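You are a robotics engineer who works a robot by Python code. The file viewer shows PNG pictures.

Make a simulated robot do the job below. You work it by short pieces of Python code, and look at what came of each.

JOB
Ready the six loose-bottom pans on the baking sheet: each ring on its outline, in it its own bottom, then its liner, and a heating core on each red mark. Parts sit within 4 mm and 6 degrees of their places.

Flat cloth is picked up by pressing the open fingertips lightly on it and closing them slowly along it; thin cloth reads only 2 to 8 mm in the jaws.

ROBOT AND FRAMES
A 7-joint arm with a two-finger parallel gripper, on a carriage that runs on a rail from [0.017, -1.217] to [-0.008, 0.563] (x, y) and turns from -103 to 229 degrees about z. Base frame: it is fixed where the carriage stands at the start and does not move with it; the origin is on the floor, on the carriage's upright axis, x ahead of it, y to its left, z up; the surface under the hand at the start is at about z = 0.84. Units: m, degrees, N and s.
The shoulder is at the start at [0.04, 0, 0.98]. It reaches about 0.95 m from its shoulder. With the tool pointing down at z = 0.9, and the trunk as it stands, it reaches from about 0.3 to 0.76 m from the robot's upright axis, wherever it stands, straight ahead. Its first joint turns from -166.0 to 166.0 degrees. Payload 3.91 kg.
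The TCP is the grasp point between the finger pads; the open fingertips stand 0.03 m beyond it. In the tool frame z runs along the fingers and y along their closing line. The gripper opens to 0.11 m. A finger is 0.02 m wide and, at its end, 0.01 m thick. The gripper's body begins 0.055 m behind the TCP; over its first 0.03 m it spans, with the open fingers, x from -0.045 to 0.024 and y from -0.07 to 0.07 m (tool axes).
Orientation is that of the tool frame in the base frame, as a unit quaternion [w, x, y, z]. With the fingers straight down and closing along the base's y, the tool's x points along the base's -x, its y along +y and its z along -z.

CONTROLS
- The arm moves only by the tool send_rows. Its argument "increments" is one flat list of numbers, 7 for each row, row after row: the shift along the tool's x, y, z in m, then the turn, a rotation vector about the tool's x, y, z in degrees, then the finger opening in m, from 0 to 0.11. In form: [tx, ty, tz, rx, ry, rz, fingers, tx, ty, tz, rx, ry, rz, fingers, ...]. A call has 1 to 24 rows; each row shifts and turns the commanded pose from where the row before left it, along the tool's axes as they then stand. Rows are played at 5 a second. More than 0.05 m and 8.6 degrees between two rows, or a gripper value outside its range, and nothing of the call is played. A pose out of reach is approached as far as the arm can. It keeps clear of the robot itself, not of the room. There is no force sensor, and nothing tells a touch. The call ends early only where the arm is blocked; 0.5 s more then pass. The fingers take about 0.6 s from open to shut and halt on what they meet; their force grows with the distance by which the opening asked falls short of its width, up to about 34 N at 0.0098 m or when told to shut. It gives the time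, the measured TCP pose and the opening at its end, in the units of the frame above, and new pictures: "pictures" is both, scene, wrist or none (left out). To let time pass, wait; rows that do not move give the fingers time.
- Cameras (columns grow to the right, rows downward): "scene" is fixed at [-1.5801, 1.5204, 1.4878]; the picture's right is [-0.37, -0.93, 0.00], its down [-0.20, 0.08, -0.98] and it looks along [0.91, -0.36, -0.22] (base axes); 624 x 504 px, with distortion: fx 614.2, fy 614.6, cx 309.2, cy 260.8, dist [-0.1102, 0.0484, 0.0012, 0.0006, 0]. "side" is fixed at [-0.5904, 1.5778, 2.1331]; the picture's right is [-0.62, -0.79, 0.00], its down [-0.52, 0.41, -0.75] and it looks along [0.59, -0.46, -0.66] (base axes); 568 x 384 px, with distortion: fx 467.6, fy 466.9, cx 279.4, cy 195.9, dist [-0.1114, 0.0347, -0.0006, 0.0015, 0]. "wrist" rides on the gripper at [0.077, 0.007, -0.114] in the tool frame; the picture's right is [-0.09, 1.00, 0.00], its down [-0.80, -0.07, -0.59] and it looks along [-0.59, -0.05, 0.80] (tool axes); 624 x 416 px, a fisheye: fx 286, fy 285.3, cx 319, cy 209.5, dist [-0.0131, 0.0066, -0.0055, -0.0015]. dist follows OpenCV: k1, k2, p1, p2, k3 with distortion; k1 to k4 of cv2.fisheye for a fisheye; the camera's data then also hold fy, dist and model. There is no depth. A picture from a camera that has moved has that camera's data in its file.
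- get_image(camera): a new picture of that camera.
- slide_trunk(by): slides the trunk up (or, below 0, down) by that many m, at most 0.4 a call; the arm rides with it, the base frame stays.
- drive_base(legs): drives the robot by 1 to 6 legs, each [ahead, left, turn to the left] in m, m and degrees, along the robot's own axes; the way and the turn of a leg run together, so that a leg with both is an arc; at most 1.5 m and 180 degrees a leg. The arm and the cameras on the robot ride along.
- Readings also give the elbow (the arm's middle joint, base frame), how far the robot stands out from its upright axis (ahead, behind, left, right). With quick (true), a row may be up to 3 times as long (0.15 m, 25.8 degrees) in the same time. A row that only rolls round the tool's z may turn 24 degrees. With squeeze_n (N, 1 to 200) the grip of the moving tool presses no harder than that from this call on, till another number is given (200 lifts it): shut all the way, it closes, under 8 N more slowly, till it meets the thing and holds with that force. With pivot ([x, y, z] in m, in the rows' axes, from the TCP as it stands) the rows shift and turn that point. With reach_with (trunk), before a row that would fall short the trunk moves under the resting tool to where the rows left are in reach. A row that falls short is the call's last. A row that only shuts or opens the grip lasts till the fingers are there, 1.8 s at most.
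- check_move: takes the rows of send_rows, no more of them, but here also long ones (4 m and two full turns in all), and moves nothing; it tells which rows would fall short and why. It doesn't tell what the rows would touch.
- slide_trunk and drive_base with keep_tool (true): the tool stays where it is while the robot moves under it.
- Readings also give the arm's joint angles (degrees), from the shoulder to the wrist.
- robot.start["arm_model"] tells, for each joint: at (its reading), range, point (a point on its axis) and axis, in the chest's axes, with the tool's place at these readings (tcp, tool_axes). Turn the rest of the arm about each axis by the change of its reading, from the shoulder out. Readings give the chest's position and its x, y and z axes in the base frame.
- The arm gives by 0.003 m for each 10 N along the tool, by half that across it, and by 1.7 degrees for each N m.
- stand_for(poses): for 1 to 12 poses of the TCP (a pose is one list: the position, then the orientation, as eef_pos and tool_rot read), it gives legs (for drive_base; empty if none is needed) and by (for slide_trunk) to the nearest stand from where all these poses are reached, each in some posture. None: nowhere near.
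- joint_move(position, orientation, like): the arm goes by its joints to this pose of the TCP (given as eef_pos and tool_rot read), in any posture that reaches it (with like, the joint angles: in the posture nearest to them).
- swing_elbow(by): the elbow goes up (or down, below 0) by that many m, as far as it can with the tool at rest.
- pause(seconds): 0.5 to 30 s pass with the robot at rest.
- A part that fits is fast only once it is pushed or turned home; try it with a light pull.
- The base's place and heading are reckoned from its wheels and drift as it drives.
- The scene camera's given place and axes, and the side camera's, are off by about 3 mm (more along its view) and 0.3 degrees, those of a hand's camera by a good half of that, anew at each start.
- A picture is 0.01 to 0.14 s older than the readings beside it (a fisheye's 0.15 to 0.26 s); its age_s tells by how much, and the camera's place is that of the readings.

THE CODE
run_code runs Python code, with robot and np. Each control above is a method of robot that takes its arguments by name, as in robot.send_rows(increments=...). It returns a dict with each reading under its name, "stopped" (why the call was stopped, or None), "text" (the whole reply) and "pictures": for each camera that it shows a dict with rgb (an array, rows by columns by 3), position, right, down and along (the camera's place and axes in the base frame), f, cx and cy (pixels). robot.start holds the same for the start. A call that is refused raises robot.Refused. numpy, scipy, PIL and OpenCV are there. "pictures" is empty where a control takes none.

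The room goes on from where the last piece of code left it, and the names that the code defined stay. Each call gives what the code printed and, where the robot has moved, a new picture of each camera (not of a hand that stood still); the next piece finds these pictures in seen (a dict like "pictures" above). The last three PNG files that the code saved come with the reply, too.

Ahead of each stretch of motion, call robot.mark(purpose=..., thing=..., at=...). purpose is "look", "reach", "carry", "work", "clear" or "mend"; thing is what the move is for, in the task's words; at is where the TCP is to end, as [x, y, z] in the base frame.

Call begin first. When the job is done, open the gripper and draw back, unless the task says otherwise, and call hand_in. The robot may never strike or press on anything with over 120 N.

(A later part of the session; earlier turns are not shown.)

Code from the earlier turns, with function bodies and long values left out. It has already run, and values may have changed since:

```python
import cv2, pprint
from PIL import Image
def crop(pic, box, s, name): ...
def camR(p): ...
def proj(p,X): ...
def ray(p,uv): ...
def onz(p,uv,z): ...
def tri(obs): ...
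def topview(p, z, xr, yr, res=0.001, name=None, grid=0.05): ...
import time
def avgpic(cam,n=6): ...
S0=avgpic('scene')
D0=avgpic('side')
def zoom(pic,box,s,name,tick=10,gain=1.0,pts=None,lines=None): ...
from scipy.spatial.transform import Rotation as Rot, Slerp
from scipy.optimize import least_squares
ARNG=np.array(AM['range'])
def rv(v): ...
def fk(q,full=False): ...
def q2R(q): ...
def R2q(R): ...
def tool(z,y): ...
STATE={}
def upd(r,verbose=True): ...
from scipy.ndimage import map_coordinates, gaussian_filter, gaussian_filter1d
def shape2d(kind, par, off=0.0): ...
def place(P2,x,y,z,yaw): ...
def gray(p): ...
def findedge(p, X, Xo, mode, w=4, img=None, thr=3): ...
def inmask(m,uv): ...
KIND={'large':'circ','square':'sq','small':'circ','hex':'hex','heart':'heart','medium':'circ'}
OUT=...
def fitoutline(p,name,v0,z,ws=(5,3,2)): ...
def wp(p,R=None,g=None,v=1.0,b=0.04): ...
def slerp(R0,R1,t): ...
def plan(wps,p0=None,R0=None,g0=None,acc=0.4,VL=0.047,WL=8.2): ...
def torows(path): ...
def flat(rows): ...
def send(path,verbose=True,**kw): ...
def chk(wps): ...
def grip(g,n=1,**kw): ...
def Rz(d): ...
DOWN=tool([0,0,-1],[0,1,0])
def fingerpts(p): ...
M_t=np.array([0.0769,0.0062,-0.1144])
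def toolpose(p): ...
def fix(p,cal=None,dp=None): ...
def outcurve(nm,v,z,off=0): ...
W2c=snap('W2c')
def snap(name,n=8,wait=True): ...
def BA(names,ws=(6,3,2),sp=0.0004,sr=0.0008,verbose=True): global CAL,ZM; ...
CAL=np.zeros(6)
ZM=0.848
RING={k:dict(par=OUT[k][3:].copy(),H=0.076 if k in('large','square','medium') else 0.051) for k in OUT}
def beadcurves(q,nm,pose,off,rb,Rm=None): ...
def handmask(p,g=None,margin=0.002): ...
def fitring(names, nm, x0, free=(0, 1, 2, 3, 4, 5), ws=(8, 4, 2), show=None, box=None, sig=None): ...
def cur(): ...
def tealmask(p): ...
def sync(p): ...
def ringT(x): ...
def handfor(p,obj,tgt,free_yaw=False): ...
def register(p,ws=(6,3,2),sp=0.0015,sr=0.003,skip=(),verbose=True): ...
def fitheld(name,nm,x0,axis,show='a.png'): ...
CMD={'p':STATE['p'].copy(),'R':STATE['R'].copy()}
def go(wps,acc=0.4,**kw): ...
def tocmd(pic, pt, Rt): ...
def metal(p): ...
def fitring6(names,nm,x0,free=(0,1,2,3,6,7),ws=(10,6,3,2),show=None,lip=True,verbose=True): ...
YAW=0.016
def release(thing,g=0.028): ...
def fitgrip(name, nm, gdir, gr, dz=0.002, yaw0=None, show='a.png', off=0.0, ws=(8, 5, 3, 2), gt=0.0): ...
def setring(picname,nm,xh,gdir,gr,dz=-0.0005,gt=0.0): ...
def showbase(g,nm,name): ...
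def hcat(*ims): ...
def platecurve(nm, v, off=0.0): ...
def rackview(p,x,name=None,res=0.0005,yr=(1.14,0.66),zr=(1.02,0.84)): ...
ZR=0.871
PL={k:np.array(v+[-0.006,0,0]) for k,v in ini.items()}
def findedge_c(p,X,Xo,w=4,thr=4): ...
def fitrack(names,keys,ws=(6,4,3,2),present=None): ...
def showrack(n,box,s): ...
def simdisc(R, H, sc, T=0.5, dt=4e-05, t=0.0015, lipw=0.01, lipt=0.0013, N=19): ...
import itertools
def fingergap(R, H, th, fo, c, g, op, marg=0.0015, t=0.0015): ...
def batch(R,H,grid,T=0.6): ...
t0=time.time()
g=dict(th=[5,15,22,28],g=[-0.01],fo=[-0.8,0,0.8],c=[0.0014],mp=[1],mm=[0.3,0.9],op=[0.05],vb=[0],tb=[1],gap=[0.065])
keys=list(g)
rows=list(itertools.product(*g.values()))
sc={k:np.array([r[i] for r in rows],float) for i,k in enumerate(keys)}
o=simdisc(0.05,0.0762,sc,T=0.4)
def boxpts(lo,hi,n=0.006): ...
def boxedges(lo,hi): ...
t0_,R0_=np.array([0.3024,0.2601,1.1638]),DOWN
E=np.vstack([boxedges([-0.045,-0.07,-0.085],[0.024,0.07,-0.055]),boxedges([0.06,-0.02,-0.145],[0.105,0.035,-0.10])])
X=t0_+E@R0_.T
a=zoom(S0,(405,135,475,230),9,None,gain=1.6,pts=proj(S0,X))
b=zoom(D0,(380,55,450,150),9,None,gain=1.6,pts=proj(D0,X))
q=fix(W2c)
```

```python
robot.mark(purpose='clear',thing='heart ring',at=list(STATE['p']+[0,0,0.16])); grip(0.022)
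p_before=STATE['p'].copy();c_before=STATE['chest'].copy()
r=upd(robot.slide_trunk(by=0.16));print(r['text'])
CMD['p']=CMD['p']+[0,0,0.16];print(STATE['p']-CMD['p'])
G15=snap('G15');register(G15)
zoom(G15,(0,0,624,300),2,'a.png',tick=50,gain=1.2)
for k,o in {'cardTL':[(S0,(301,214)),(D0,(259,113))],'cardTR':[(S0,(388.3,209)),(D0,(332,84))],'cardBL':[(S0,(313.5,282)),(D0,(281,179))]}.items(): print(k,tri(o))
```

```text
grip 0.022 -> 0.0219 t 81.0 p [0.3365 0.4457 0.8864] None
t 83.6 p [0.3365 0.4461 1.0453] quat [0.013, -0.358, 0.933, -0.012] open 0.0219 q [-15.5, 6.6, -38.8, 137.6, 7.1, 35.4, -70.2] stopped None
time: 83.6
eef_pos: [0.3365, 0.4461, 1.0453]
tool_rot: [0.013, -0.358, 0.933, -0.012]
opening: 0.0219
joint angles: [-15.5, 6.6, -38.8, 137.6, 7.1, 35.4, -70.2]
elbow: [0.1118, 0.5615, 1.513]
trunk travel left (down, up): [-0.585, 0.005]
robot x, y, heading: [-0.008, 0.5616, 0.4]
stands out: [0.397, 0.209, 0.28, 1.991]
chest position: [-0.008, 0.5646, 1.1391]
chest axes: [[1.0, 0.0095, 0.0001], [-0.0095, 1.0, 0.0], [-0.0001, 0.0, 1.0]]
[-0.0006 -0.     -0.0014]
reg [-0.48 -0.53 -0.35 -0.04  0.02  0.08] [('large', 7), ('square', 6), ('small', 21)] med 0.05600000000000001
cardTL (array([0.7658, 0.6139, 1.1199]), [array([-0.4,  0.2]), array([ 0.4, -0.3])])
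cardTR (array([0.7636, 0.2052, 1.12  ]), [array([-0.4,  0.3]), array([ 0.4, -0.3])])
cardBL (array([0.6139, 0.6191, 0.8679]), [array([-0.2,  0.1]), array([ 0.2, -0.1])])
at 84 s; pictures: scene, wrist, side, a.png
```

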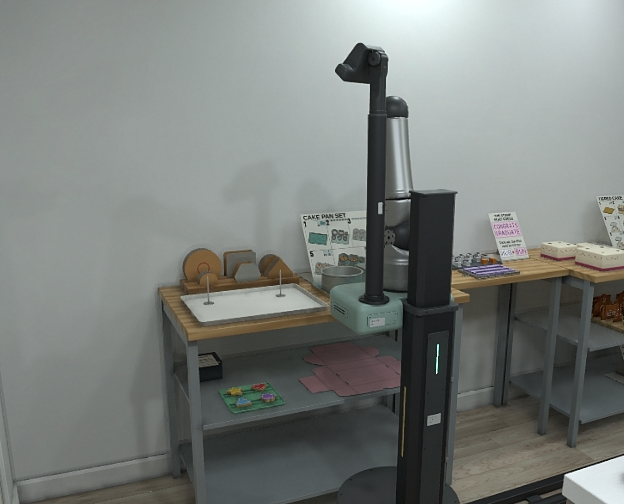

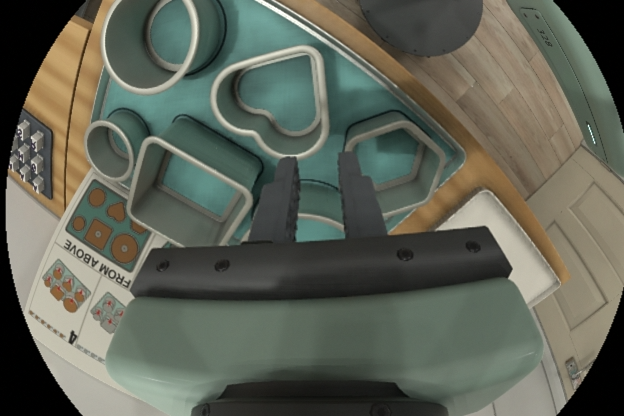

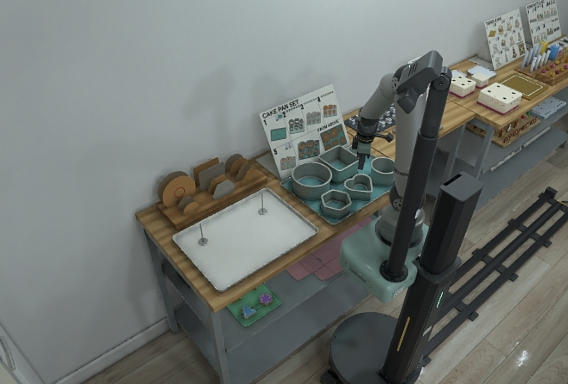

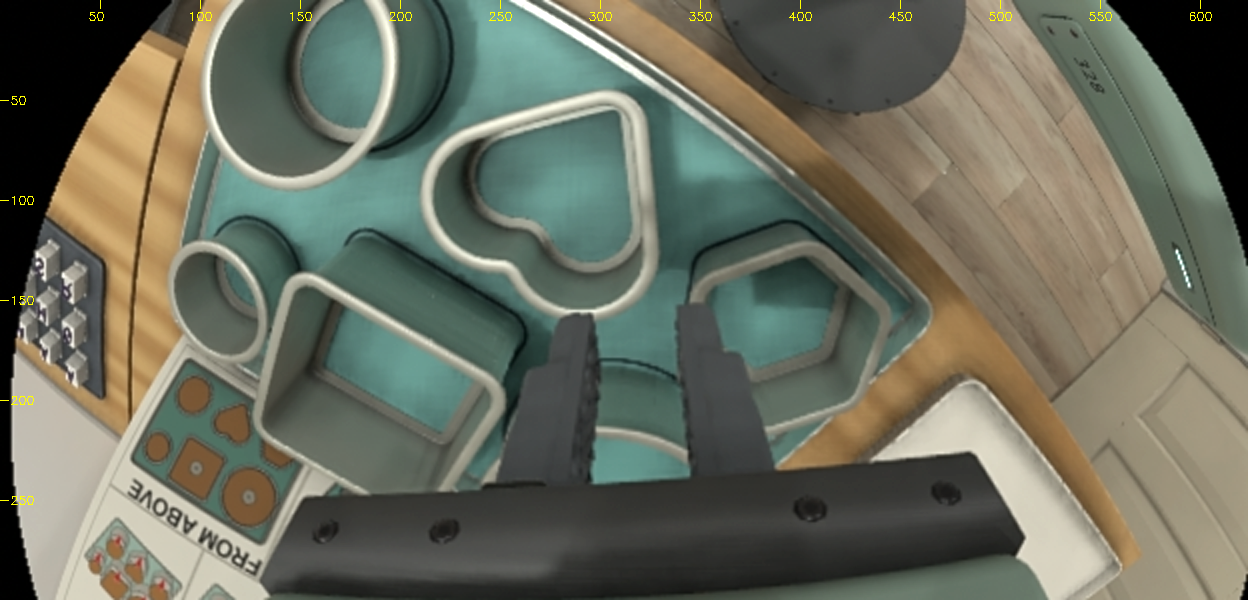

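```python
S1=avgpic('scene',2);D1=avgpic('side',2)
print('chest corner',tri([(S1,(331,291)),(D1,(341,250))]),'pole',tri([(S1,(375,300)),(D1,(393,277))]))
RP={k:np.array([OUT[k][0],OUT[k][1],YAW]) for k in OUT}   # ring places
def sdf2d_grid(nm,res=0.0005,half=0.11):
    P2,_=shape2d(KIND[nm],RING[nm]['par'],0.0);n=int(2*half/res)
    from scipy.ndimage import distance_transform_edt as edt
    m=np.zeros((n,n),np.uint8);cv2.fillPoly(m,[np.round((P2[:,::-1]+half)/res*16).astype(np.int32)],1,shift=4)
    return (edt(m==0)-edt(m==1))*res
for k in('large','square','small','hex','medium'): RING[k]['par']=OUT[k][3:].copy()
SDG={k:sdf2d_grid(k) for k in OUT}
def sd2(nm,u,v):
    uc=np.clip(u,-0.108,0.108);vc=np.clip(v,-0.108,0.108)
    return map_coordinates(SDG[nm],[(uc+0.11)/0.0005,(vc+0.11)/0.0005],order=1)+np.hypot(u-uc,v-vc)
def sdbox(X,lo,hi):
    d=np.maximum(np.array(lo)-X,X-np.array(hi));return np.linalg.norm(np.maximum(d,0),axis=1)+np.minimum(d.max(1),0)
def comb(a,b): return np.hypot(np.maximum(a,0),np.maximum(b,0))+np.minimum(np.maximum(a,b),0)
CORES={'a':[0.517,0.7912],'b':[0.522,1.0675]}
INRACK=set(PL)
def plateframe(k):
    v=PL[k];Rm=platecurve(k[0],v)[1];return v[:3].copy(),Rm@np.diag([1,-1,-1])   # part z = front face
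def env(X,skip=(),rack=None):
    D={};rack=INRACK if rack is None else rack
    D['table']=sdbox(X,[0.245,-1.0,0.78],[0.86,1.21,0.839]);D['wall']=0.845-X[:,0]
    D['rack']=sdbox(X,[0.643,0.665,0.8],[0.81,1.125,0.872])
    n=np.array([-0.27,0,0.15]);n/=np.linalg.norm(n);D['card']=np.maximum((X-[0.612,0,0.85])@n,sdbox(X,[0.61,0.195,0.8],[0.9,0.625,1.122]))
    for nme,lo,hi,h in(('sheet',[0.28,0.165],[0.625,0.645],0.866),('tray',[0.28,0.695],[0.625,1.155],0.861)):
        d=sdbox(X[:,:2],lo,hi);D[nme]=comb(abs(d+0.006)-0.007,X[:,2]-h)
    D['side stuff']=sdbox(X,[0.4,-0.4,0.8],[0.85,0.1,0.88])
    for k,c in CORES.items(): D['core'+k]=comb(np.hypot(X[:,0]-c[0],X[:,1]-c[1])-0.003,X[:,2]-0.947)
    for k,(x,y,a) in RP.items():
        u=(X[:,0]-x)*np.cos(a)+(X[:,1]-y)*np.sin(a);v=-(X[:,0]-x)*np.sin(a)+(X[:,1]-y)*np.cos(a)
        D['ring '+k]=comb(abs(sd2(k,u,v)+0.0001)-0.0038,X[:,2]-(ZM+RING[k]['H']+0.002))
    for k in rack:
        c,Rm=plateframe(k);L=(X-c)@Rm;D[k]=comb(sd2(k[0],L[:,0],L[:,1])+0.0053,abs(L[:,2])-0.001)
    D['chest']=sdbox(X,[-0.2,0.42,0.85],[0.17,0.84,1.0])
    return {k:v for k,v in D.items() if k not in skip}
def surf(lo,hi,n): P,m=boxpts(lo,hi,n);return P[m>=1]
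HB=np.vstack([surf([-0.045,-0.055,-0.105],[0.025,0.055,-0.055],0.008),surf([0.03,-0.015,-0.15],[0.105,0.028,-0.103],0.01)])
HF=np.vstack([surf([-0.01,0,0.001],[0.01,0.010,0.03],0.003),surf([-0.01,0,-0.07],[0.01,0.0145,0.001],0.004)])
def handclear(p,R,g,skip=(),rack=None,top=3):
    F=np.vstack([HF+[0,g/2,0],(HF+[0,g/2,0])*[1,-1,1]]);W=np.array([[0,0,z] for z in(-0.125,-0.15,-0.175,-0.205)]);rad=np.array([0.038,0.038,0.038,0.048])
    X=p+np.vstack([F,HB,W])@R.T;D=env(X,skip,rack);out=[]
    for k,d in D.items():
        d=d.copy();d[-4:]-=rad;i=d.argmin();out.append((round(float(d[i])*1000,1),k,'finger' if i<len(F) else 'body' if i<len(F)+len(HB) else 'wrist'))
    return sorted(out,key=lambda a:a[0])[:top]
def platepts(nm,c,Rm,off=-0.0055):
    P2,_=shape2d(KIND[nm],RING[nm]['par'],off);P2=np.vstack([P2,P2*0.7,P2*0.35]);return c+np.c_[P2,np.zeros(len(P2))]@Rm.T
def plateclear(nm,c,Rm,skip=(),rack=None,top=2):
    D=env(platepts(nm,c,Rm),skip,rack);return sorted([(round(float(d.min())*1000,1),k) for k,d in D.items()],key=lambda a:a[0])[:top]
SH=lambda: STATE['chest']+STATE['cax'].T@[0.04,0,0]
def reach(p,R): return np.linalg.norm(p-0.205*R[:,2]-SH())
def ikstep(q,p,R,its=30,wn=0.3):
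    pc=STATE['cax']@(p-STATE['chest']);Rc=STATE['cax']@R;q=np.array(q,float)
    for it in range(its):
        t,Rt,pts,axs=fk(q,True);e=np.r_[pc-t,0.25*Rot.from_matrix(Rc@Rt.T).as_rotvec()]
        if np.linalg.norm(e)<2e-4 and it>0: break
        J=np.vstack([np.cross(axs,t-pts).T,0.25*axs.T]);Ji=J.T@np.linalg.inv(J@J.T+1e-4*np.eye(6))
        mid=ARNG.mean(1);hr=(ARNG[:,1]-ARNG[:,0])/2;gz=-((q-mid)/hr)**7*0.5
        dq=Ji@e+(wn*(np.eye(7)-Ji@J)@gz if it<3 else 0);dq*=min(1,0.3/abs(dq).max());q=np.clip(q+np.degrees(dq),ARNG[:,0],ARNG[:,1])
    return q,np.linalg.norm(e)
def iktrack(path,q=None):
    q=STATE['q'] if q is None else q;Q=[];E=[]
    for w in path[1:]:
        q,e=ikstep(q,w['p'],w['R']);Q.append(q);E.append(e)
    return np.array(Q),np.array(E)
def pinch(k,alpha,lean,cam,g,at=None):
    # alpha: tool tilted toward +y in the plate's plane; lean toward +x; cam=+1: camera on the -y side ; at: (part x,y) edge point
    c,Rm=plateframe(k);a=np.radians(alpha);d=Rm@np.array([np.cos(a),-np.sin(a),0]);nf=Rm[:,2]
    if at is None:
        s=np.linspace(0,0.1,400);at=np.array([-np.cos(a),np.sin(a)])*s[np.argmax(sd2(k[0],-np.cos(a)*s,np.sin(a)*s)>-0.0055)]
    e=c+Rm@np.r_[at,0];l=np.radians(lean);z=d*np.cos(l)-nf*np.sin(l);R=tool(z,nf*cam)
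    return e+d*g/2+z*(g/2-0.03),R
def edgegrip(k,alpha,lean,dz=0.004,dx=-0.003):
    # closing across the disc; camera on the front side; disc centre at tool (dx,0,0.03-dz)
    c,Rm=plateframe(k);a=np.radians(alpha);d=Rm@np.array([np.cos(a),-np.sin(a),0]);y=np.cross(d,Rm[:,2]);l=np.radians(lean);z=d*np.cos(l)-Rm[:,2]*np.sin(l)
    R=tool(z,y)
    if R[:,0]@Rm[:,2]<0: R=tool(z,-y)
    return c-R@np.array([dx,0,0.03-dz]),R
for k,a,l,cam in[(('hex','B'),0,0,1),(('square','B'),0,10,1),(('square','B'),20,5,1),(('square','B'),30,3,-1),(('heart','B'),0,0,1),(('large','B'),45,18,1),(('large','B'),45,18,-1),(('large','B'),35,22,1),(('large','B'),55,16,-1),(('large','L'),45,8,1),(('square','L'),30,12,1),(('square','L'),0,18,1)]:
    p,R=pinch(k,a,l,cam,0.008);print(k,a,l,cam,'reach %.3f'%reach(p,R),'lifted %.3f'%reach(p+[0,0,0.035],R),handclear(p,R,0.018,skip=(k,)))
for k,a,l,g in[(('small','B'),0,28,0.086),(('small','B'),0,35,0.086),(('small','L'),0,25,0.086),(('medium','B'),0,22,0.108),(('medium','B'),8,25,0.108),(('medium','L'),0,22,0.108)]:
    p,R=edgegrip(k,a,l);print(k,a,l,'reach %.3f'%reach(p,R),handclear(p,R,g,skip=(k,)))
```

```text
chest corner (array([0.096 , 0.7751, 0.9791]), [array([-0.7,  0.4]), array([ 0.6, -0.4])]) pole (array([-0.0959,  0.7296,  0.994 ]), [array([-2.7,  1.5]), array([ 2.4, -1.5])])
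('hex', 'B') 0 0 1 reach 0.713 lifted 0.715 [(19.6, ('hex', 'L'), 'finger'), (52.8, ('square', 'B'), 'body'), (60.9, 'rack', 'finger')]
('square', 'B') 0 10 1 reach 0.748 lifted 0.751 [(19.0, ('square', 'L'), 'finger'), (27.3, ('hex', 'L'), 'finger'), (57.8, 'wall', 'body')]
('square', 'B') 20 5 1 reach 0.731 lifted 0.734 [(19.1, ('square', 'L'), 'finger'), (26.6, ('hex', 'L'), 'finger'), (49.5, 'wall', 'body')]
('square', 'B') 30 3 -1 reach 0.726 lifted 0.728 [(19.2, ('square', 'L'), 'finger'), (29.8, ('hex', 'L'), 'finger'), (46.2, 'wall', 'body')]
('heart', 'B') 0 0 1 reach 0.701 lifted 0.704 [(9.4, 'card', 'body'), (20.1, ('heart', 'L'), 'finger'), (20.4, ('medium', 'L'), 'finger')]
('large', 'B') 45 18 1 reach 0.733 lifted 0.733 [(13.4, ('square', 'B'), 'body'), (14.2, ('large', 'L'), 'finger'), (26.2, ('square', 'L'), 'finger')]
('large', 'B') 45 18 -1 reach 0.733 lifted 0.733 [(14.2, ('large', 'L'), 'finger'), (19.4, ('square', 'B'), 'body'), (26.2, ('square', 'L'), 'finger')]
('large', 'B') 35 22 1 reach 0.735 lifted 0.736 [(12.7, ('large', 'L'), 'finger'), (40.2, 'wall', 'body'), (43.0, ('square', 'L'), 'finger')]
('large', 'B') 55 16 -1 reach 0.730 lifted 0.728 [(0.7, ('square', 'B'), 'body'), (2.7, ('square', 'L'), 'body'), (14.6, ('large', 'L'), 'finger')]
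('large', 'L') 45 8 1 reach 0.735 lifted 0.735 [(16.3, ('large', 'B'), 'finger'), (17.7, ('square', 'B'), 'body'), (30.8, ('square', 'L'), 'finger')]
('square', 'L') 30 12 1 reach 0.729 lifted 0.731 [(13.7, ('square', 'B'), 'finger'), (20.6, 'wall', 'body'), (41.7, 'card', 'body')]
('square', 'L') 0 18 1 reach 0.754 lifted 0.757 [(15.4, ('square', 'B'), 'finger'), (31.1, 'wall', 'body'), (63.1, ('hex', 'L'), 'finger')]
('small', 'B') 0 28 reach 0.732 [(-1.7, 'rack', 'finger'), (16.0, ('small', 'L'), 'finger'), (19.0, 'coreb', 'body')]
('small', 'B') 0 35 reach 0.715 [(-2.8, 'rack', 'finger'), (6.3, 'coreb', 'body'), (12.5, ('small', 'L'), 'finger')]
('small', 'L') 0 25 reach 0.709 [(-0.6, 'rack', 'finger'), (12.4, 'coreb', 'body'), (27.1, 'tray', 'finger')]
('medium', 'B') 0 22 reach 0.688 [(4.5, ('square', 'B'), 'finger'), (5.5, ('square', 'L'), 'finger'), (14.1, 'rack', 'finger')]
('medium', 'B') 8 25 reach 0.672 [(4.8, 'rack', 'finger'), (9.7, ('square', 'L'), 'finger'), (12.0, ('square', 'B'), 'finger')]
('medium', 'L') 0 22 reach 0.653 [(4.4, ('square', 'B'), 'finger'), (13.2, 'rack', 'finger'), (17.5, ('heart', 'B'), 'body')]
at 84 s; pictures: none, as the robot has not moved
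```

```python
ZL=lambda: ZM+0.0013
def insertpose(nm,sig,delta,th,d,gap,lat=0.0,ring=None,off=-0.0055):
    # sig: symmetric turn (deg); delta: downhill direction in the part frame (deg); th tilt; d shift downhill; gap: lowest point over the lip
    x,y,a=RP[nm] if ring is None else ring
    Rf=rv(np.array([0,0,a+np.radians(sig)]));dn=Rf@np.array([np.cos(np.radians(delta)),np.sin(np.radians(delta)),0]);ax=np.cross([0,0,1],dn)
    Rm=rv(ax*np.radians(th))@Rf;P2,_=shape2d(KIND[nm],RING[nm]['par'],off);low=(np.c_[P2,np.zeros(len(P2))]@Rm.T)[:,2].min()
    return np.array([x,y,ZL()+gap-low+0.0007])+dn*d+ax*lat,Rm
def wallclear(nm,c,Rm,ring=None,off=-0.0055):
    x,y,a=RP[nm] if ring is None else ring;P2,_=shape2d(KIND[nm],RING[nm]['par'],off);X=c+np.c_[P2,np.zeros(len(P2))]@Rm.T
    u=(X[:,0]-x)*np.cos(a)+(X[:,1]-y)*np.sin(a);v=-(X[:,0]-x)*np.sin(a)+(X[:,1]-y)*np.cos(a);s=-sd2(nm,u,v)-0.004
    m=X[:,2]<ZM+RING[nm]['H']+0.002
    return round(s[m].min()*1e3,1) if m.any() else None,round(s[X[:,2].argmin()]*1e3,1)
def rel(hand,obj): return hand[1].T@(obj[0]-hand[0]),hand[1].T@obj[1]
def hand_of(obj,inh): R=obj[1]@inh[1].T;return obj[0]-R@inh[0],R
def obj_of(hand,inh): return hand[0]+hand[1]@inh[0],hand[1]@inh[1]
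def trial(k,gr,g,sig,delta,th,d,gap=0.0005,q0=None,lift=0.06,hov=0.07,rack=None):
    inh=rel(gr,plateframe(k));ob=insertpose(k[0],sig,delta,th,d,gap);p,R=hand_of(ob,inh)
    q0=STATE['q'] if q0 is None else q0
    P1=plan([wp(gr[0]+[0,0,0.05],gr[1]),wp(*gr)],p0=STATE['p'],R0=STATE['R']);Q1,E1=iktrack(P1,q0)
    P2=plan([wp(gr[0]+[0,0,lift],gr[1]),wp(p+[0,0,hov],R),wp(p,R)],p0=gr[0],R0=gr[1]);Q2,E2=iktrack(P2,Q1[-1])
    mg=np.minimum(Q2-ARNG[:,0],ARNG[:,1]-Q2).min(0)
    print(k,'sig',sig,'th',th,'tool az %.0f el %.0f'%(np.degrees(np.arctan2(R[1,2],R[0,2])),np.degrees(np.arcsin(-R[2,2]))),'rows',len(P1),len(P2),'err %.1f %.1f'%(E1.max()*1e3,E2.max()*1e3),'reach %.2f'%reach(p,R),'q',Q2[-1].round(),'marg',mg[3:].round(),handclear(p,R,g,skip=(k,),top=2),wallclear(k[0],*ob))
for cam in(1,-1):
    gr=pinch(('hex','B'),0,0,cam,0.007)
    for sig in(-120,-60,60,120,180): trial(('hex','B'),gr,0.008,sig,0,34,0.0015)
```

```text
('hex', 'B') sig -120 th 34 tool az -119 el 34 rows 16 15 err 0.2 0.2 reach 0.48 q [ -33.   51.  -12.  111.  -24.   68. -110.] marg [ 35. 140.  35.  60.] [(-1.4, 'ring hex', 'finger'), (32.2, 'sheet', 'finger')] (np.float64(1.3), np.float64(8.3))
('hex', 'B') sig -60 th 34 tool az -59 el 34 rows 16 21 err 0.2 0.2 reach 0.30 q [-63.  47. -21. 145. -78.  39. -83.] marg [ 0. 86. 39. 63.] [(-1.5, 'ring hex', 'finger'), (21.4, 'chest', 'wrist')] (np.float64(1.2), np.float64(8.5))
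('hex', 'B') sig 60 th 34 tool az 61 el 34 rows 16 21 err 0.2 0.2 reach 0.32 q [ 32.  45. -14. 141.  81.  64. -98.] marg [ 4. 83. 40. 74.] [(-2.8, 'chest', 'body'), (-1.5, 'ring hex', 'finger')] (np.float64(1.0), np.float64(8.3))
('hex', 'B') sig 120 th 34 tool az 121 el 34 rows 16 16 err 0.2 0.2 reach 0.50 q [ 15.  52. -13. 108.  36.  79. -86.] marg [ 38. 128.  33.  86.] [(-3.2, 'ring square', 'body'), (-1.4, 'ring hex', 'finger')] (np.float64(1.3), np.float64(8.5))
('hex', 'B') sig 180 th 34 tool az -179 el 34 rows 16 14 err 0.2 0.2 reach 0.56 q [ -7.  57. -12.  94.   6.  86. -98.] marg [ 42. 151.  24.  74.] [(-3.4, 'ring large', 'finger'), (-1.3, 'ring hex', 'finger')] (np.float64(1.5), np.float64(8.6))
('hex', 'B') sig -120 th 34 tool az -119 el 34 rows 20 15 err 0.2 0.0 reach 0.48 q [-56.  61. -42. 111.   1.  63.  46.] marg [ 35. 122.  31.  72.] [(-1.4, 'ring hex', 'finger'), (27.0, 'ring large', 'body')] (np.float64(1.3), np.float64(8.3))
('hex', 'B') sig -60 th 34 tool az -59 el 34 rows 20 21 err 0.2 0.0 reach 0.30 q [-94.  66. -51. 145. -23.  11.  47.] marg [  0. 122.  34.  72.] [(-10.2, 'chest', 'body'), (-1.5, 'ring hex', 'finger')] (np.float64(1.2), np.float64(8.5))
('hex', 'B') sig 60 th 34 tool az 61 el 34 rows 20 21 err 0.2 0.1 reach 0.32 q [  9.  53. -37. 141.  87.  85.  80.] marg [ 4. 77. 30. 71.] [(-1.5, 'ring hex', 'finger'), (4.2, 'ring heart', 'body')] (np.float64(1.0), np.float64(8.3))
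('hex', 'B') sig 120 th 34 tool az 121 el 34 rows 20 16 err 0.2 0.2 reach 0.50 q [ -3.  59. -36. 108.  49.  90.  82.] marg [ 38. 115.  21.  72.] [(-2.3, 'ring square', 'body'), (-1.4, 'ring hex', 'finger')] (np.float64(1.3), np.float64(8.5))
('hex', 'B') sig 180 th 34 tool az -179 el 34 rows 20 14 err 0.2 0.2 reach 0.56 q [-25.  64. -37.  94.  22.  90.  64.] marg [ 42. 122.  20.  72.] [(-3.4, 'ring large', 'finger'), (-1.3, 'ring hex', 'finger')] (np.float64(1.5), np.float64(8.6))
at 84 s; pictures: none, as the robot has not moved
```

```python
def simgen(nm,sc,T=1.2,dt=5e-5,t=0.0015,lipw=0.010,lipt=0.0013,c=0.0014,delta=0):
    S=len(sc['th']);A=lambda k:np.asarray(sc[k],float);H=RING[nm]['H']+0.002
    P2,_=shape2d(KIND[nm],RING[nm]['par'],-0.004-c)
    if nm=='heart': P2=P2+[0.012,0]
    sh=0.012 if nm=='heart' else 0
    P2=P2[P2[:,1]>=-1e-6]
    if len(P2)>30: P2=P2[::2]
    N=len(P2);Rt=-P2[:,0].min();Rb=P2[:,0].max();I=((Rt+Rb)/2)**2/(3 if nm=='square' else 4)
    G=gaussian_filter(SDG[nm],1.5);GX=np.gradient(G,0.0005,axis=0)
    th=np.radians(A('th'));g=A('g');mp=A('mp');mm=A('mm')[:,None];x=A('d').copy();z=lipt+A('gap')+Rb*np.sin(th)+t/2*np.cos(th)
    vx=np.zeros(S);vz=np.zeros(S);w=np.zeros(S)
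    U=np.r_[P2[:,0],P2[:,0]][None];V=np.r_[P2[:,1],P2[:,1]][None];Wn=np.r_[np.full(N,-t/2),np.full(N,t/2)][None];iv=np.broadcast_to((V+0.11)/0.0005,(S,2*N))
    th0=th.copy();E=lambda a:np.stack([np.cos(a),-np.sin(a)]);Nn=lambda a:np.stack([np.sin(a),np.cos(a)]);piv=np.stack([x,z])-E(th)*Rt
    sm=lambda u:np.clip(u,0,1)**2*(3-2*np.clip(u,0,1))
    def fing(tt):
        ph=th0+np.radians(A('pitch'))*sm((tt-0.1)/0.5);so=np.minimum(0.09*max(tt-0.02,0),A('op'));tb=np.maximum(tt-A('tb'),0);sb=0.15*np.where(tb<0.2,tb*tb/0.4,tb-0.1)
        P=piv+E(ph)*(g-sb)+np.stack([A('fx'),A('fz')])*sm((tt-0.1)/0.5)
        return ph,[P+sg*Nn(ph)*(t/2+so) for sg in(-1,1)]
    k=5e4;cd=230;rmin=np.full(S,1.0);prev=fing(0)
    for it in range(int(T/dt)):
        tt=it*dt;cs=np.cos(th)[:,None];sn=np.sin(th)[:,None]
        rx=U*cs+Wn*sn;rz=-U*sn+Wn*cs;px=x[:,None]+rx;pz=z[:,None]+rz;ux=vx[:,None]+w[:,None]*rz;uz=vz[:,None]-w[:,None]*rx
        co=[(px-sh+0.11)/0.0005,iv];dw=map_coordinates(G,co,order=1)+0.004;nr=map_coordinates(GX,co,order=0);Fx=0;Fz=0;M=0
        dl=dw+lipw;onl=(dl>0)&(pz<lipt);side=onl&(dl<lipt-pz)
        for d,nx,nz,mu in((np.where(pz<H,dw,-1),-nr,0,mm),(np.where(onl&~side,lipt-pz,-pz),0,1,np.where(onl,mm,0.9)),(np.where(side,dl,-1),-nr,0,mm)):
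            act=d>0
            if not act.any(): continue
            nc=np.maximum(act.sum(1,keepdims=True),2)/2
            vn=ux*nx+uz*nz;fn=np.where(act,np.maximum(k*d-cd*vn*np.minimum(1,d/5e-5),0),0)/nc
            tx=ux-vn*nx;tz=uz-vn*nz;sp=np.sqrt(np.maximum(ux*ux+uz*uz-vn*vn,0))+1e-9;ft=np.minimum(mu*fn/sp,1500/nc)
            fx=fn*nx-ft*tx;fz=fn*nz-ft*tz;Fx=Fx+fx.sum(1);Fz=Fz+fz.sum(1);M=M+(fx*rz-fz*rx).sum(1)
        cur_=fing(tt+dt);e0=E(cur_[0]);n0=Nn(cur_[0]);e=E(th);n=Nn(th);C=np.stack([x,z])
        for j,sg in enumerate((-1,1)):
            P=cur_[1][j];Vf=(P-prev[1][j])/dt
            rl=P-C;u=(rl*e).sum(0);h=(rl*n).sum(0);d1=np.where((u>-Rt)&(sg*h>-0.003),t/2-sg*h,-1)
            rc=-e*Rt+sg*n*t/2;q=C+rc-P;d2=np.where(((q*e0).sum(0)<0)&(sg*(q*n0).sum(0)<0.003),sg*(q*n0).sum(0),-1)
            for d,nn,rr in((d1,-sg*n,rl),(d2,-sg*n0,rc)):
                vv=np.stack([vx+w*rr[1],vz-w*rr[0]])-Vf;vn=(vv*nn).sum(0);fn=np.where(d>0,np.maximum(3*k*d-cd*vn*np.minimum(1,d/5e-5),0),0)
                tv=vv-vn*nn;sp=np.hypot(*tv)+1e-9;f=fn*nn-np.minimum(mp*fn/sp,2000)*tv;Fx=Fx+f[0];Fz=Fz+f[1];M=M+f[0]*rr[1]-f[1]*rr[0]
        prev=cur_
        vx=vx+Fx*dt;vz=vz+(Fz-9.81)*dt;w=w+M/I*dt;x=x+vx*dt;z=z+vz*dt;th=th+w*dt
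    return np.degrees(th)
def run(nm,grid,by,**kw):
    keys=list(grid);rows=list(itertools.product(*grid.values()));sc={k:np.array([r[i] for r in rows],float) for i,k in enumerate(keys)}
    o=simgen(nm,sc,**kw);res={}
    for i in range(len(rows)): res.setdefault(tuple(float(sc[b][i]) for b in by),[]).append(int(round(o[i])))
    for kk,v in res.items(): print(nm,dict(zip(by,kk)),v)
t0=time.time()
base=dict(g=[0.007],gap=[0.0],op=[0.003],tb=[0.5],fx=[0],fz=[0],mp=[0.8,1.5,2.5],mm=[0.3,0.6,0.9])
run('large',dict(base,th=[35],d=[0.005,0.008],pitch=[0,15,30]),['d','pitch'])
print(time.time()-t0)
```

```text
large {'d': 0.005, 'pitch': 0.0} [16, 17, 17, 17, 17, 17, 37, 37, 37]
large {'d': 0.005, 'pitch': 15.0} [16, 17, 17, 17, 17, 18, 17, 17, 18]
large {'d': 0.005, 'pitch': 30.0} [16, 17, 17, 17, 17, 18, 17, 17, 18]
large {'d': 0.008, 'pitch': 0.0} [0, 0, 0, 16, 21, 3, 38, 38, 38]
large {'d': 0.008, 'pitch': 15.0} [0, 0, 0, 0, 0, 7, 17, 0, 7]
large {'d': 0.008, 'pitch': 30.0} [0, 0, 0, 0, 0, 6, 0, 0, 8]
51.59440898895264
at 84 s; pictures: none, as the robot has not moved
```

```python
run('hex',dict(base,th=[36],d=[0.0,0.0025],pitch=[0,15,30]),['d','pitch'])
```

```text
hex {'d': 0.0, 'pitch': 0.0} [20, 21, 21, 31, 31, 21, 31, 31, 33]
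hex {'d': 0.0, 'pitch': 15.0} [20, 21, 21, 20, 21, 21, 31, 21, 21]
hex {'d': 0.0, 'pitch': 30.0} [20, 21, 21, 20, 21, 21, 20, 21, 21]
hex {'d': 0.0025, 'pitch': 0.0} [0, 0, 17, 31, 21, 17, 31, 31, 35]
hex {'d': 0.0025, 'pitch': 15.0} [0, 0, 17, 0, 0, 17, 31, 0, 17]
hex {'d': 0.0025, 'pitch': 30.0} [0, 0, 17, 0, 0, 17, 0, 0, 18]
at 84 s; pictures: none, as the robot has not moved
```

```python
def dmax(nm,sig,delta,th,gap=0.0,ring=None):
    ds=np.arange(-0.03,0.06,0.00025);w=np.array([wallclear(nm,*insertpose(nm,sig,delta,th,d,gap,ring=ring,off=-0.0054),ring=ring,off=-0.0054)[0] for d in ds]);ok=np.where(w>=0)[0]
    return (ds[ok[0]],ds[ok[-1]]) if len(ok) else (np.nan,np.nan)
def best(k,gr,sig,delta,ths=range(26,50,2)):
    inh=rel(gr,plateframe(k))
    for th in ths:
        d0,d1=dmax(k[0],sig,delta,th)
        if np.isnan(d1): print('no fit',th);continue
        ob=insertpose(k[0],sig,delta,th,d1,0);h=hand_of(ob,inh);hc=handclear(*h,0.0015,skip=(k,))
        fc=[a for a in handclear(*h,0.0015,skip=(k,),top=30) if a[1]=='ring '+k[0]][0][0]
        if fc>=1.0: print(k,'sig',sig,'delta',delta,'th',th,'slack %.1f..%.1f'%(d0*1e3,d1*1e3),'low pt from wall',wallclear(k[0],*ob)[1],hc);return th,d1
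best(('hex','B'),pinch(('hex','B'),0,0,1,0.007),-120,0)
best(('hex','B'),pinch(('hex','B'),30,0,1,0.010),-60,-30)
best(('large','B'),pinch(('large','B'),45,18,1,0.008),-45,-45)
best(('large','B'),pinch(('large','B'),45,18,1,0.006),-45,-45,range(28,40))
best(('square','B'),pinch(('square','B'),25,4,1,0.008,at=[-0.0625,0.0]),-90,0)
best(('heart','B'),pinch(('heart','B'),0,0,1,0.010),0,0)
best(('heart','B'),pinch(('heart','B'),48,0,1,0.008,at=np.array([-0.0391,0.0392])*0.9),0,-48)
best(('heart','B'),pinch(('heart','B'),48,0,1,0.010,at=[-0.066,0.006]),0,-15)
```

```text
('hex', 'B') sig -120 delta 0 th 34 slack -4.0..4.3 low pt from wall 5.5 [(1.9, 'ring hex', 'finger'), (31.5, 'sheet', 'body'), (34.7, 'tray', 'body')]
('hex', 'B') sig -60 delta -30 th 32 slack -6.2..6.3 low pt from wall 3.9 [(3.1, 'ring hex', 'finger'), (33.2, 'tray', 'body'), (34.4, 'sheet', 'finger')]
('large', 'B') sig -45 delta -45 th 30 slack -8.0..7.8 low pt from wall 4.1 [(4.8, 'ring large', 'finger'), (50.3, 'sheet', 'finger'), (66.5, 'table', 'finger')]
('large', 'B') sig -45 delta -45 th 29 slack -7.7..7.5 low pt from wall 3.7 [(2.1, 'ring large', 'finger'), (48.0, 'sheet', 'finger'), (65.4, 'table', 'finger')]
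('square', 'B') sig -90 delta 0 th 36 slack -12.7..12.8 low pt from wall 1.0 [(-2.6, 'card', 'body'), (-1.3, 'ring large', 'body'), (1.4, 'ring square', 'finger')]
('heart', 'B') sig 0 delta 0 th 34 slack -5.5..6.0 low pt from wall 1.4 [(-20.0, 'chest', 'wrist'), (3.1, 'ring heart', 'finger'), (32.4, 'sheet', 'finger')]
('heart', 'B') sig 0 delta -48 th 34 slack -8.7..2.8 low pt from wall 7.5 [(2.2, 'ring heart', 'finger'), (4.1, 'ring hex', 'body'), (8.9, 'chest', 'wrist')]
('heart', 'B') sig 0 delta -15 th 34 slack -5.0..4.8 low pt from wall 3.5 [(-12.9, 'chest', 'wrist'), (2.0, 'ring heart', 'finger'), (17.8, 'sheet', 'body')]
at 84 s; pictures: none, as the robot has not moved
```

```python
from scipy.spatial import cKDTree
def dense_shape(nm,off=0.0):
    P2,N2=shape2d(KIND[nm],RING[nm]['par'],off)
    if KIND[nm]=='circ':
        a=np.linspace(0,2*np.pi,1440,endpoint=False);return np.stack([np.cos(a),np.sin(a)],1)*(RING[nm]['par'][0]+off)
    Pc=np.vstack([P2,P2[:1]]);return np.vstack([np.linspace(a,b,30,endpoint=False) for a,b in zip(Pc[:-1],Pc[1:])])
for k in OUT:
    g_=np.arange(440)*0.0005-0.11;UU,VV=np.meshgrid(g_,g_,indexing='ij');d=cKDTree(dense_shape(k)).query(np.c_[UU.ravel(),VV.ravel()])[0].reshape(440,440)
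    SDG[k]=d*np.where(SDG[k]>0,1,-1)
WOFF=-0.0043;POFF=-0.0055
def wallclear(nm,c,Rm,ring=None,off=None):
    x,y,a=RP[nm] if ring is None else ring;P2,_=shape2d(KIND[nm],RING[nm]['par'],POFF)
    if nm=='heart': P2=P2[(P2[:,0]<0)|(abs(P2[:,1])>0.008)]
    X=c+np.c_[P2,np.zeros(len(P2))]@Rm.T
    u=(X[:,0]-x)*np.cos(a)+(X[:,1]-y)*np.sin(a);v=-(X[:,0]-x)*np.sin(a)+(X[:,1]-y)*np.cos(a);s=-sd2(nm,u,v)+WOFF
    m=X[:,2]<ZM+RING[nm]['H']+0.002;lo=X[:,2]<X[:,2].min()+0.0001
    return round(float(s[m].min())*1e3,2) if m.any() else None,round(float(s[lo].min())*1e3,1)
def best(k,gr,sig,delta,ths=range(26,50,2)):
    inh=rel(gr,plateframe(k))
    for th in ths:
        d0,d1=dmax(k[0],sig,delta,th)
        if np.isnan(d1): print('no fit',th);continue
        ob=insertpose(k[0],sig,delta,th,d1,0);h=hand_of(ob,inh);hc=handclear(*h,0.0015,skip=(k,),top=30)
        if hc[0][0]>=1.0 or th==ths[-1]: print(k,'sig',sig,'delta',delta,'th',th,'slack %.1f..%.1f'%(d0*1e3,d1*1e3),'low pt from wall',wallclear(k[0],*ob)[1],'reach %.3f'%reach(*h),hc[:3]);return th,d1
best(('hex','B'),pinch(('hex','B'),0,0,1,0.007),-120,0)
best(('hex','B'),pinch(('hex','B'),30,0,1,0.010),-60,-30)
best(('large','B'),pinch(('large','B'),45,0,1,0.008),-45,-45,range(28,40))
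for cam in(1,-1):
    for sig in(-90,90,0): best(('square','B'),pinch(('square','B'),22,0,cam,0.008,at=[-0.0625,0.0]),sig,0,range(34,52,2))
    for a in(-30,-40): best(('heart','B'),pinch(('heart','B'),a,0,cam,0.010,at=[-0.0672,-0.005]),0,0,range(30,50,2))
```

```text
('hex', 'B') sig -120 delta 0 th 34 slack -3.5..3.5 low pt from wall 5.9 reach 0.482 [(1.7, 'ring hex', 'finger'), (31.5, 'sheet', 'body'), (34.5, 'tray', 'body')]
('hex', 'B') sig -60 delta -30 th 32 slack -5.7..5.8 low pt from wall 3.6 reach 0.403 [(2.7, 'ring hex', 'finger'), (33.0, 'tray', 'body'), (34.2, 'sheet', 'finger')]
('large', 'B') sig -45 delta -45 th 32 slack -7.0..7.0 low pt from wall 5.5 reach 0.533 [(2.8, 'ring large', 'finger'), (42.4, 'corea', 'wrist'), (54.6, 'sheet', 'finger')]
('square', 'B') sig -90 delta 0 th 40 slack -16.7..14.8 low pt from wall 0.9 reach 0.577 [(3.5, 'ring large', 'body'), (7.3, 'card', 'body'), (9.0, 'ring square', 'finger')]
('square', 'B') sig 90 delta 0 th 38 slack -13.5..13.5 low pt from wall 0.8 reach 0.572 [(4.0, 'ring square', 'finger'), (26.6, 'ring small', 'body'), (43.5, 'ring medium', 'body')]
('square', 'B') sig 0 delta 0 th 38 slack -13.5..13.5 low pt from wall 0.8 reach 0.319 [(4.0, 'ring square', 'finger'), (23.9, 'ring heart', 'body'), (40.2, 'ring large', 'body')]
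('heart', 'B') sig 0 delta 0 th 36 slack -5.0..5.0 low pt from wall 2.1 reach 0.335 [(1.8, 'ring heart', 'finger'), (4.8, 'chest', 'body'), (22.5, 'sheet', 'body')]
('heart', 'B') sig 0 delta 0 th 38 slack -5.2..5.3 low pt from wall 2.5 reach 0.374 [(3.8, 'ring heart', 'finger'), (12.6, 'sheet', 'body'), (19.0, 'ring medium', 'body')]
('square', 'B') sig -90 delta 0 th 40 slack -16.7..14.8 low pt from wall 0.9 reach 0.577 [(2.9, 'ring large', 'body'), (9.0, 'ring square', 'finger'), (49.9, 'card', 'body')]
('square', 'B') sig 90 delta 0 th 38 slack -13.5..13.5 low pt from wall 0.8 reach 0.572 [(4.0, 'ring square', 'finger'), (23.5, 'ring medium', 'body'), (26.5, 'ring small', 'body')]
('square', 'B') sig 0 delta 0 th 38 slack -13.5..13.5 low pt from wall 0.8 reach 0.319 [(4.0, 'ring square', 'finger'), (18.1, 'ring heart', 'body'), (46.2, 'ring large', 'body')]
('heart', 'B') sig 0 delta 0 th 36 slack -5.0..5.0 low pt from wall 2.1 reach 0.335 [(1.8, 'ring heart', 'finger'), (25.1, 'ring medium', 'body'), (32.7, 'sheet', 'body')]
('heart', 'B') sig 0 delta 0 th 38 slack -5.2..5.3 low pt from wall 2.5 reach 0.374 [(1.3, 'ring medium', 'body'), (3.8, 'ring heart', 'finger'), (24.6, 'sheet', 'body')]
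at 84 s; pictures: none, as the robot has not moved
```

```python
def pathcheck(path,skip=(),held=None,skipp=None,ik=True):
    worst={};wp_={}
    for i,w in enumerate(path[1:]):
        for d,k,part in handclear(w['p'],w['R'],w['g'],skip,top=3):
            if d<worst.get(k,(1e9,))[0]: worst[k]=(d,i,part)
        if held:
            for d,k in plateclear(held[0],*obj_of((w['p'],w['R']),held[1]),skip=skip if skipp is None else skipp,top=3):
                if d<wp_.get(k,(1e9,))[0]: wp_[k]=(d,i)
    f=lambda D:[(k,)+v for k,v in sorted(D.items(),key=lambda a:a[1][0])[:4]]
    print('rows',len(path)-1,'max reach %.3f min %.3f'%(max(reach(w['p'],w['R']) for w in path),min(reach(w['p'],w['R']) for w in path)),'hand',f(worst),*(['plate',f(wp_)] if held else []))
def cplan(wps,**kw): return plan(wps,p0=CMD['p'],R0=CMD['R'],**kw)
def rchk(path):
    idx=np.unique(np.round(np.linspace(0,len(path)-1,min(25,len(path)))).astype(int));return robot.check_move(increments=flat(torows([path[i] for i in idx])))['text']
k=('hex','B');gr=pinch(k,30,0,1,0.010)
inh=rel(gr,plateframe(k));ob=insertpose('hex',-60,-30,32,0.004,0.0);hi=hand_of(ob,inh)
w1=[wp(gr[0]-0.08*gr[1][:,2]+[0,0,0.01],gr[1],0.018,b=0.04),wp(gr[0]-0.035*gr[1][:,2],gr[1],0.018,v=0.7)]
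P1=cplan(w1);pathcheck(P1,skip=(k,))
P2=plan([wp(gr[0]+[0,0,0.075],gr[1],b=0.03),wp(hi[0]+[0,0,0.13],hi[1],b=0.04),wp(hi[0]+[0,0,0.06],hi[1])],p0=gr[0],R0=gr[1],g0=0.0015);pathcheck(P2,skip=(k,),held=('hex',inh))
print(rchk(P1+P2))
```

```text
rows 14 max reach 0.661 min 0.339 hand [(('hex', 'L'), 31.1, 13, 'finger'), ('card', 38.5, 13, 'body'), (('square', 'B'), 56.5, 13, 'finger'), (('heart', 'L'), 71.3, 9, 'finger')]
rows 19 max reach 0.665 min 0.387 hand [(('hex', 'L'), 28.5, 0, 'finger'), ('card', 49.7, 0, 'body'), (('square', 'B'), 54.4, 0, 'body'), ('ring hex', 55.1, 18, 'finger')] plate [('rack', -12.3, 0), ('corea', -2.0, 6), ('ring hex', 12.4, 18), ('table', 20.7, 0)]
every row is in reach
at 84 s; pictures: scene, wrist, side
```

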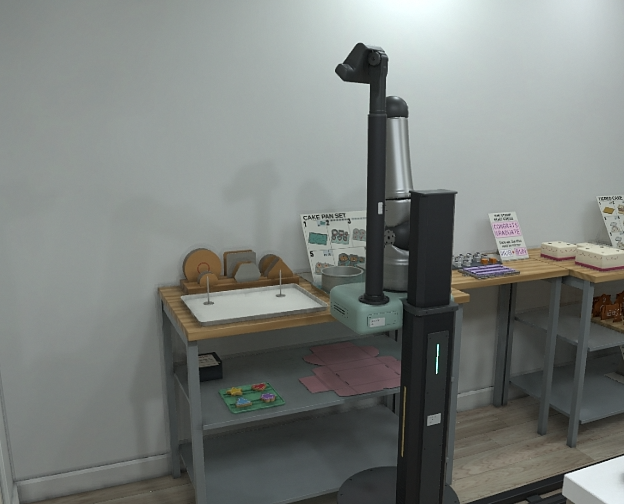

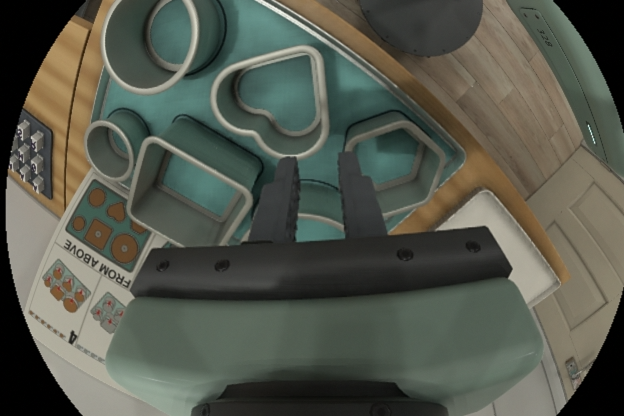

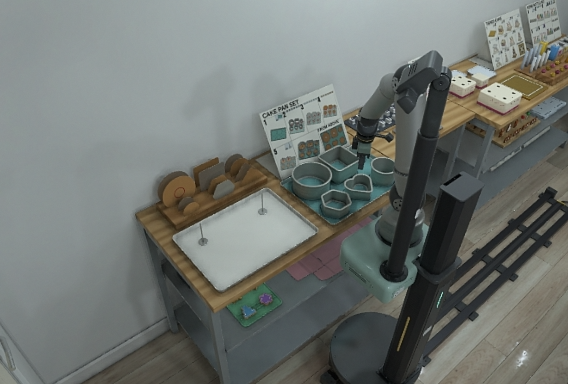

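```python
robot.mark(purpose='reach',thing='hexagon bottom',at=list(gr[0]))
go(w1)
def regrack(p,keys=None,ws=(6,4,2),skip=(),verbose=True):
    keys=sorted([k for k in (INRACK if keys is None else keys)],key=lambda k:abs(PL[k][0]-fix(p)['position'][0]));M=handmask(p);dp=np.zeros(6);SG=np.array([0.0015]*3+[0.003]*3)
    C={k:platecurve(k[0],PL[k])[0] for k in keys}
    for w in ws:
        q=fix(p,None,dp);m=M.copy();obs=[]
        for k in keys:
            X=C[k];v=X.mean(0)-q['position']
            if abs(v[0])/np.linalg.norm(v)>0.12 and k not in skip:
                e,nn,ok,b=findedge_c(q,X,platecurve(k[0],PL[k],0.001)[0],w);ok&=inmask(m,e)&(X[:,2]>ZR+0.004)
                if ok.sum()>4: obs.append((k,e,nn,ok))
            mm=np.zeros(m.shape,np.uint8);Xc=X.copy();Xc[:,2]=np.maximum(Xc[:,2],ZR);cv2.fillPoly(mm,[np.round(proj(q,Xc)).astype(np.int32)],1);m&=cv2.dilate(mm,np.ones((5,5),np.uint8))==0
        def res(d):
            q=fix(p,None,d);r=np.concatenate([((proj(q,C[k])-e)*nn).sum(1)[ok] for k,e,nn,ok in obs])/0.8
            return np.r_[np.sign(r)*np.sqrt(np.log1p(r*r))*0.7,d/SG]
        s=least_squares(res,dp,x_scale=SG);dp=s.x
    p['dp']=dp
    if verbose: print('regrack',np.round(np.r_[dp[:3]*1e3,np.degrees(dp[3:])],2),sum(ok.sum() for k,e,nn,ok in obs),'med',np.median(abs(s.fun)).round(2))
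def rackshot(p,name,box=(100,0,540,260),s=3):
    q=fix(p);X=np.vstack([platecurve(k[0],PL[k])[0] for k in INRACK]);zoom(q,box,s,name,tick=20,gain=1.3,pts=proj(q,X[X[:,2]>ZR]))
H1=snap('H1');regrack(H1);rackshot(H1,'a.png')
```

```text
rows 14 t 87.4 p [0.669  0.8207 0.9855] err mm [ 1.1 -1.9 -1.8] deg [ 0.2   0.26 -0.07] open 0.0182 q [-15.5, 56.1, -4.5, 65.8, 39.2, 59.2, -97.8]
regrack [ 0.15 -2.66 -0.05 -0.1  -0.13 -0.14] 131 med 0.29
at 88 s; pictures: scene, wrist, side, a.png
```

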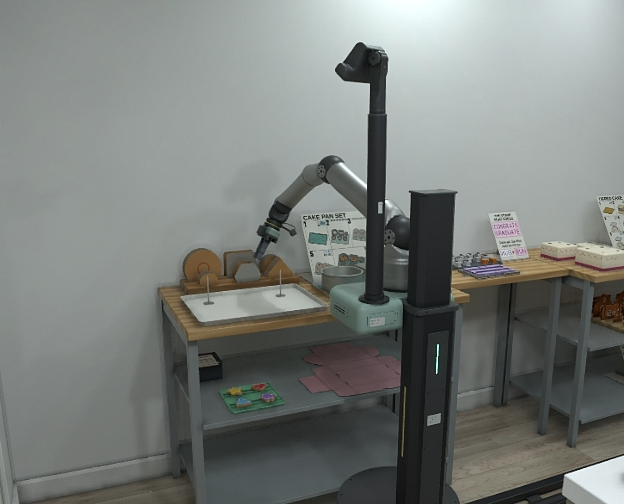

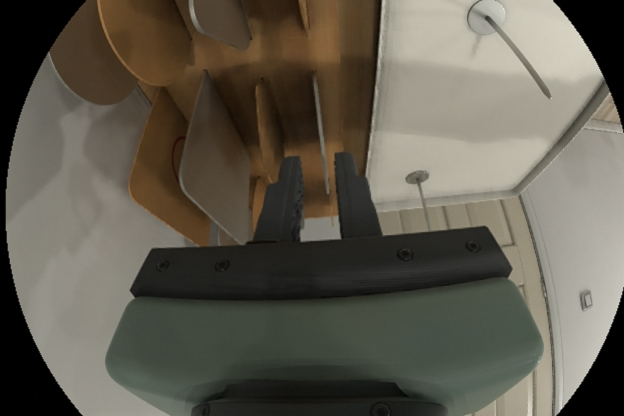

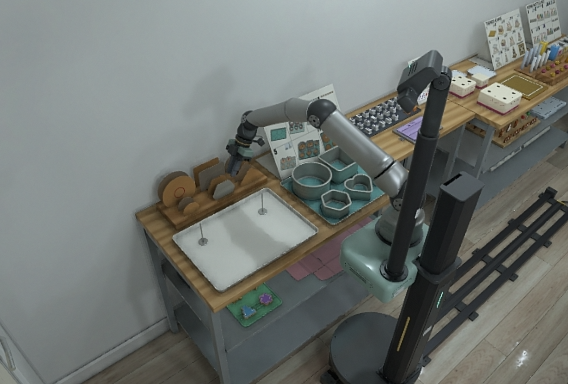

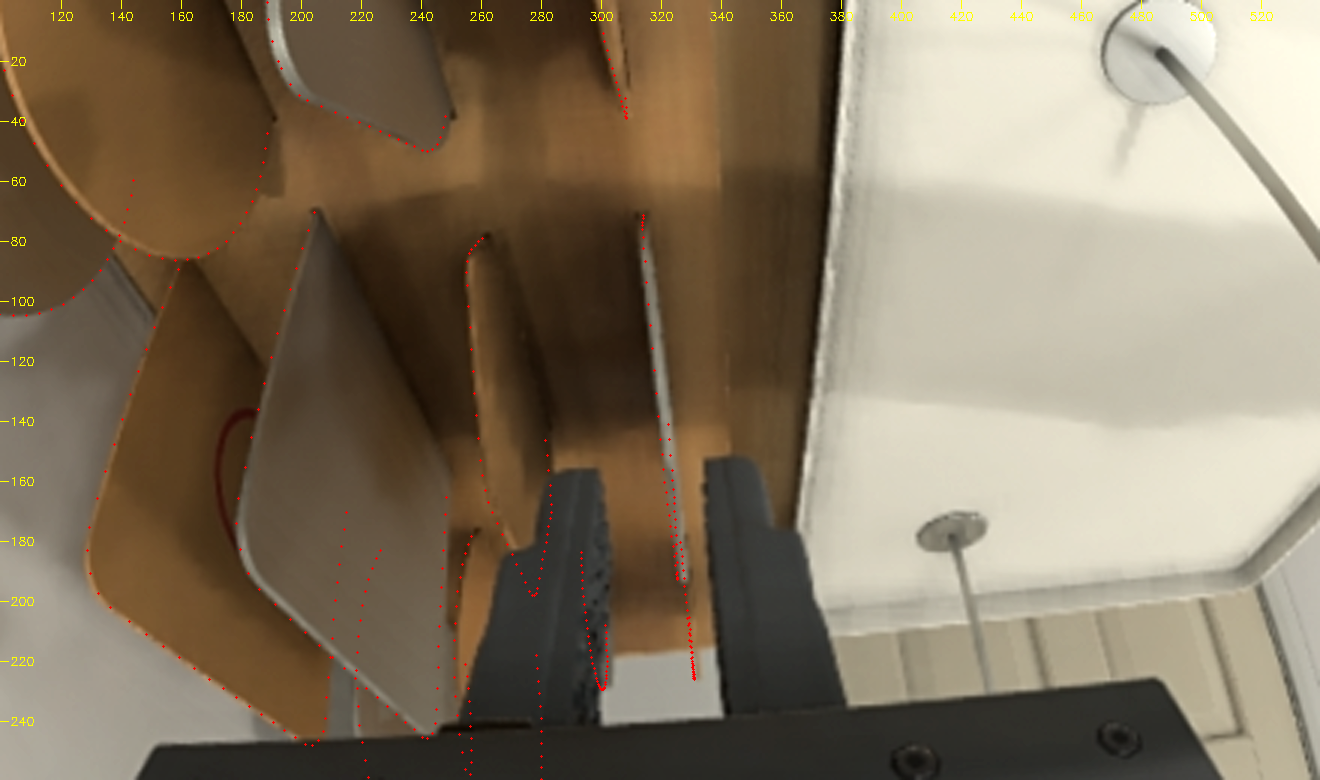

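```python
PL[k][0]-=0.0006
gr=pinch(k,30,0,1,0.010)
pc,Rc=tocmd(H1,*gr);print(pc-CMD['p'])
go([wp(pc,Rc,0.014,v=0.45)])
grip(0.0)
H2=snap('H2');regrack(H2,skip=(k,))
q=fix(H2);inh=rel((q['t'],q['R']),plateframe(k));print(inh[0],np.degrees(Rot.from_matrix(inh[1]@rel(gr,plateframe(k))[1].T).as_rotvec()),rel(gr,plateframe(k))[0])
rackshot(H2,'a.png',(220,0,420,260),4)
```

```text
[-0.0027  0.0208 -0.0287]
rows 3 t 89.2 p [0.6652 0.8439 0.9586] err mm [-0.3  0.9  0.4] deg [ 0.03 -0.   -0.05] open 0.0142 q [-17.0, 58.6, -3.7, 65.3, 39.4, 56.0, -97.5]
grip 0.0 -> 0.0007 t 89.8 p [0.665  0.8434 0.9586] None
regrack [ 0.15 -1.55 -0.44 -0.05 -0.18 -0.25] 114 med 0.35
[0.001  0.     0.0747] [-0.5278 -0.0229  0.2828] [ 0.     -0.      0.0741]
at 90 s; pictures: scene, wrist, side, a.png
```

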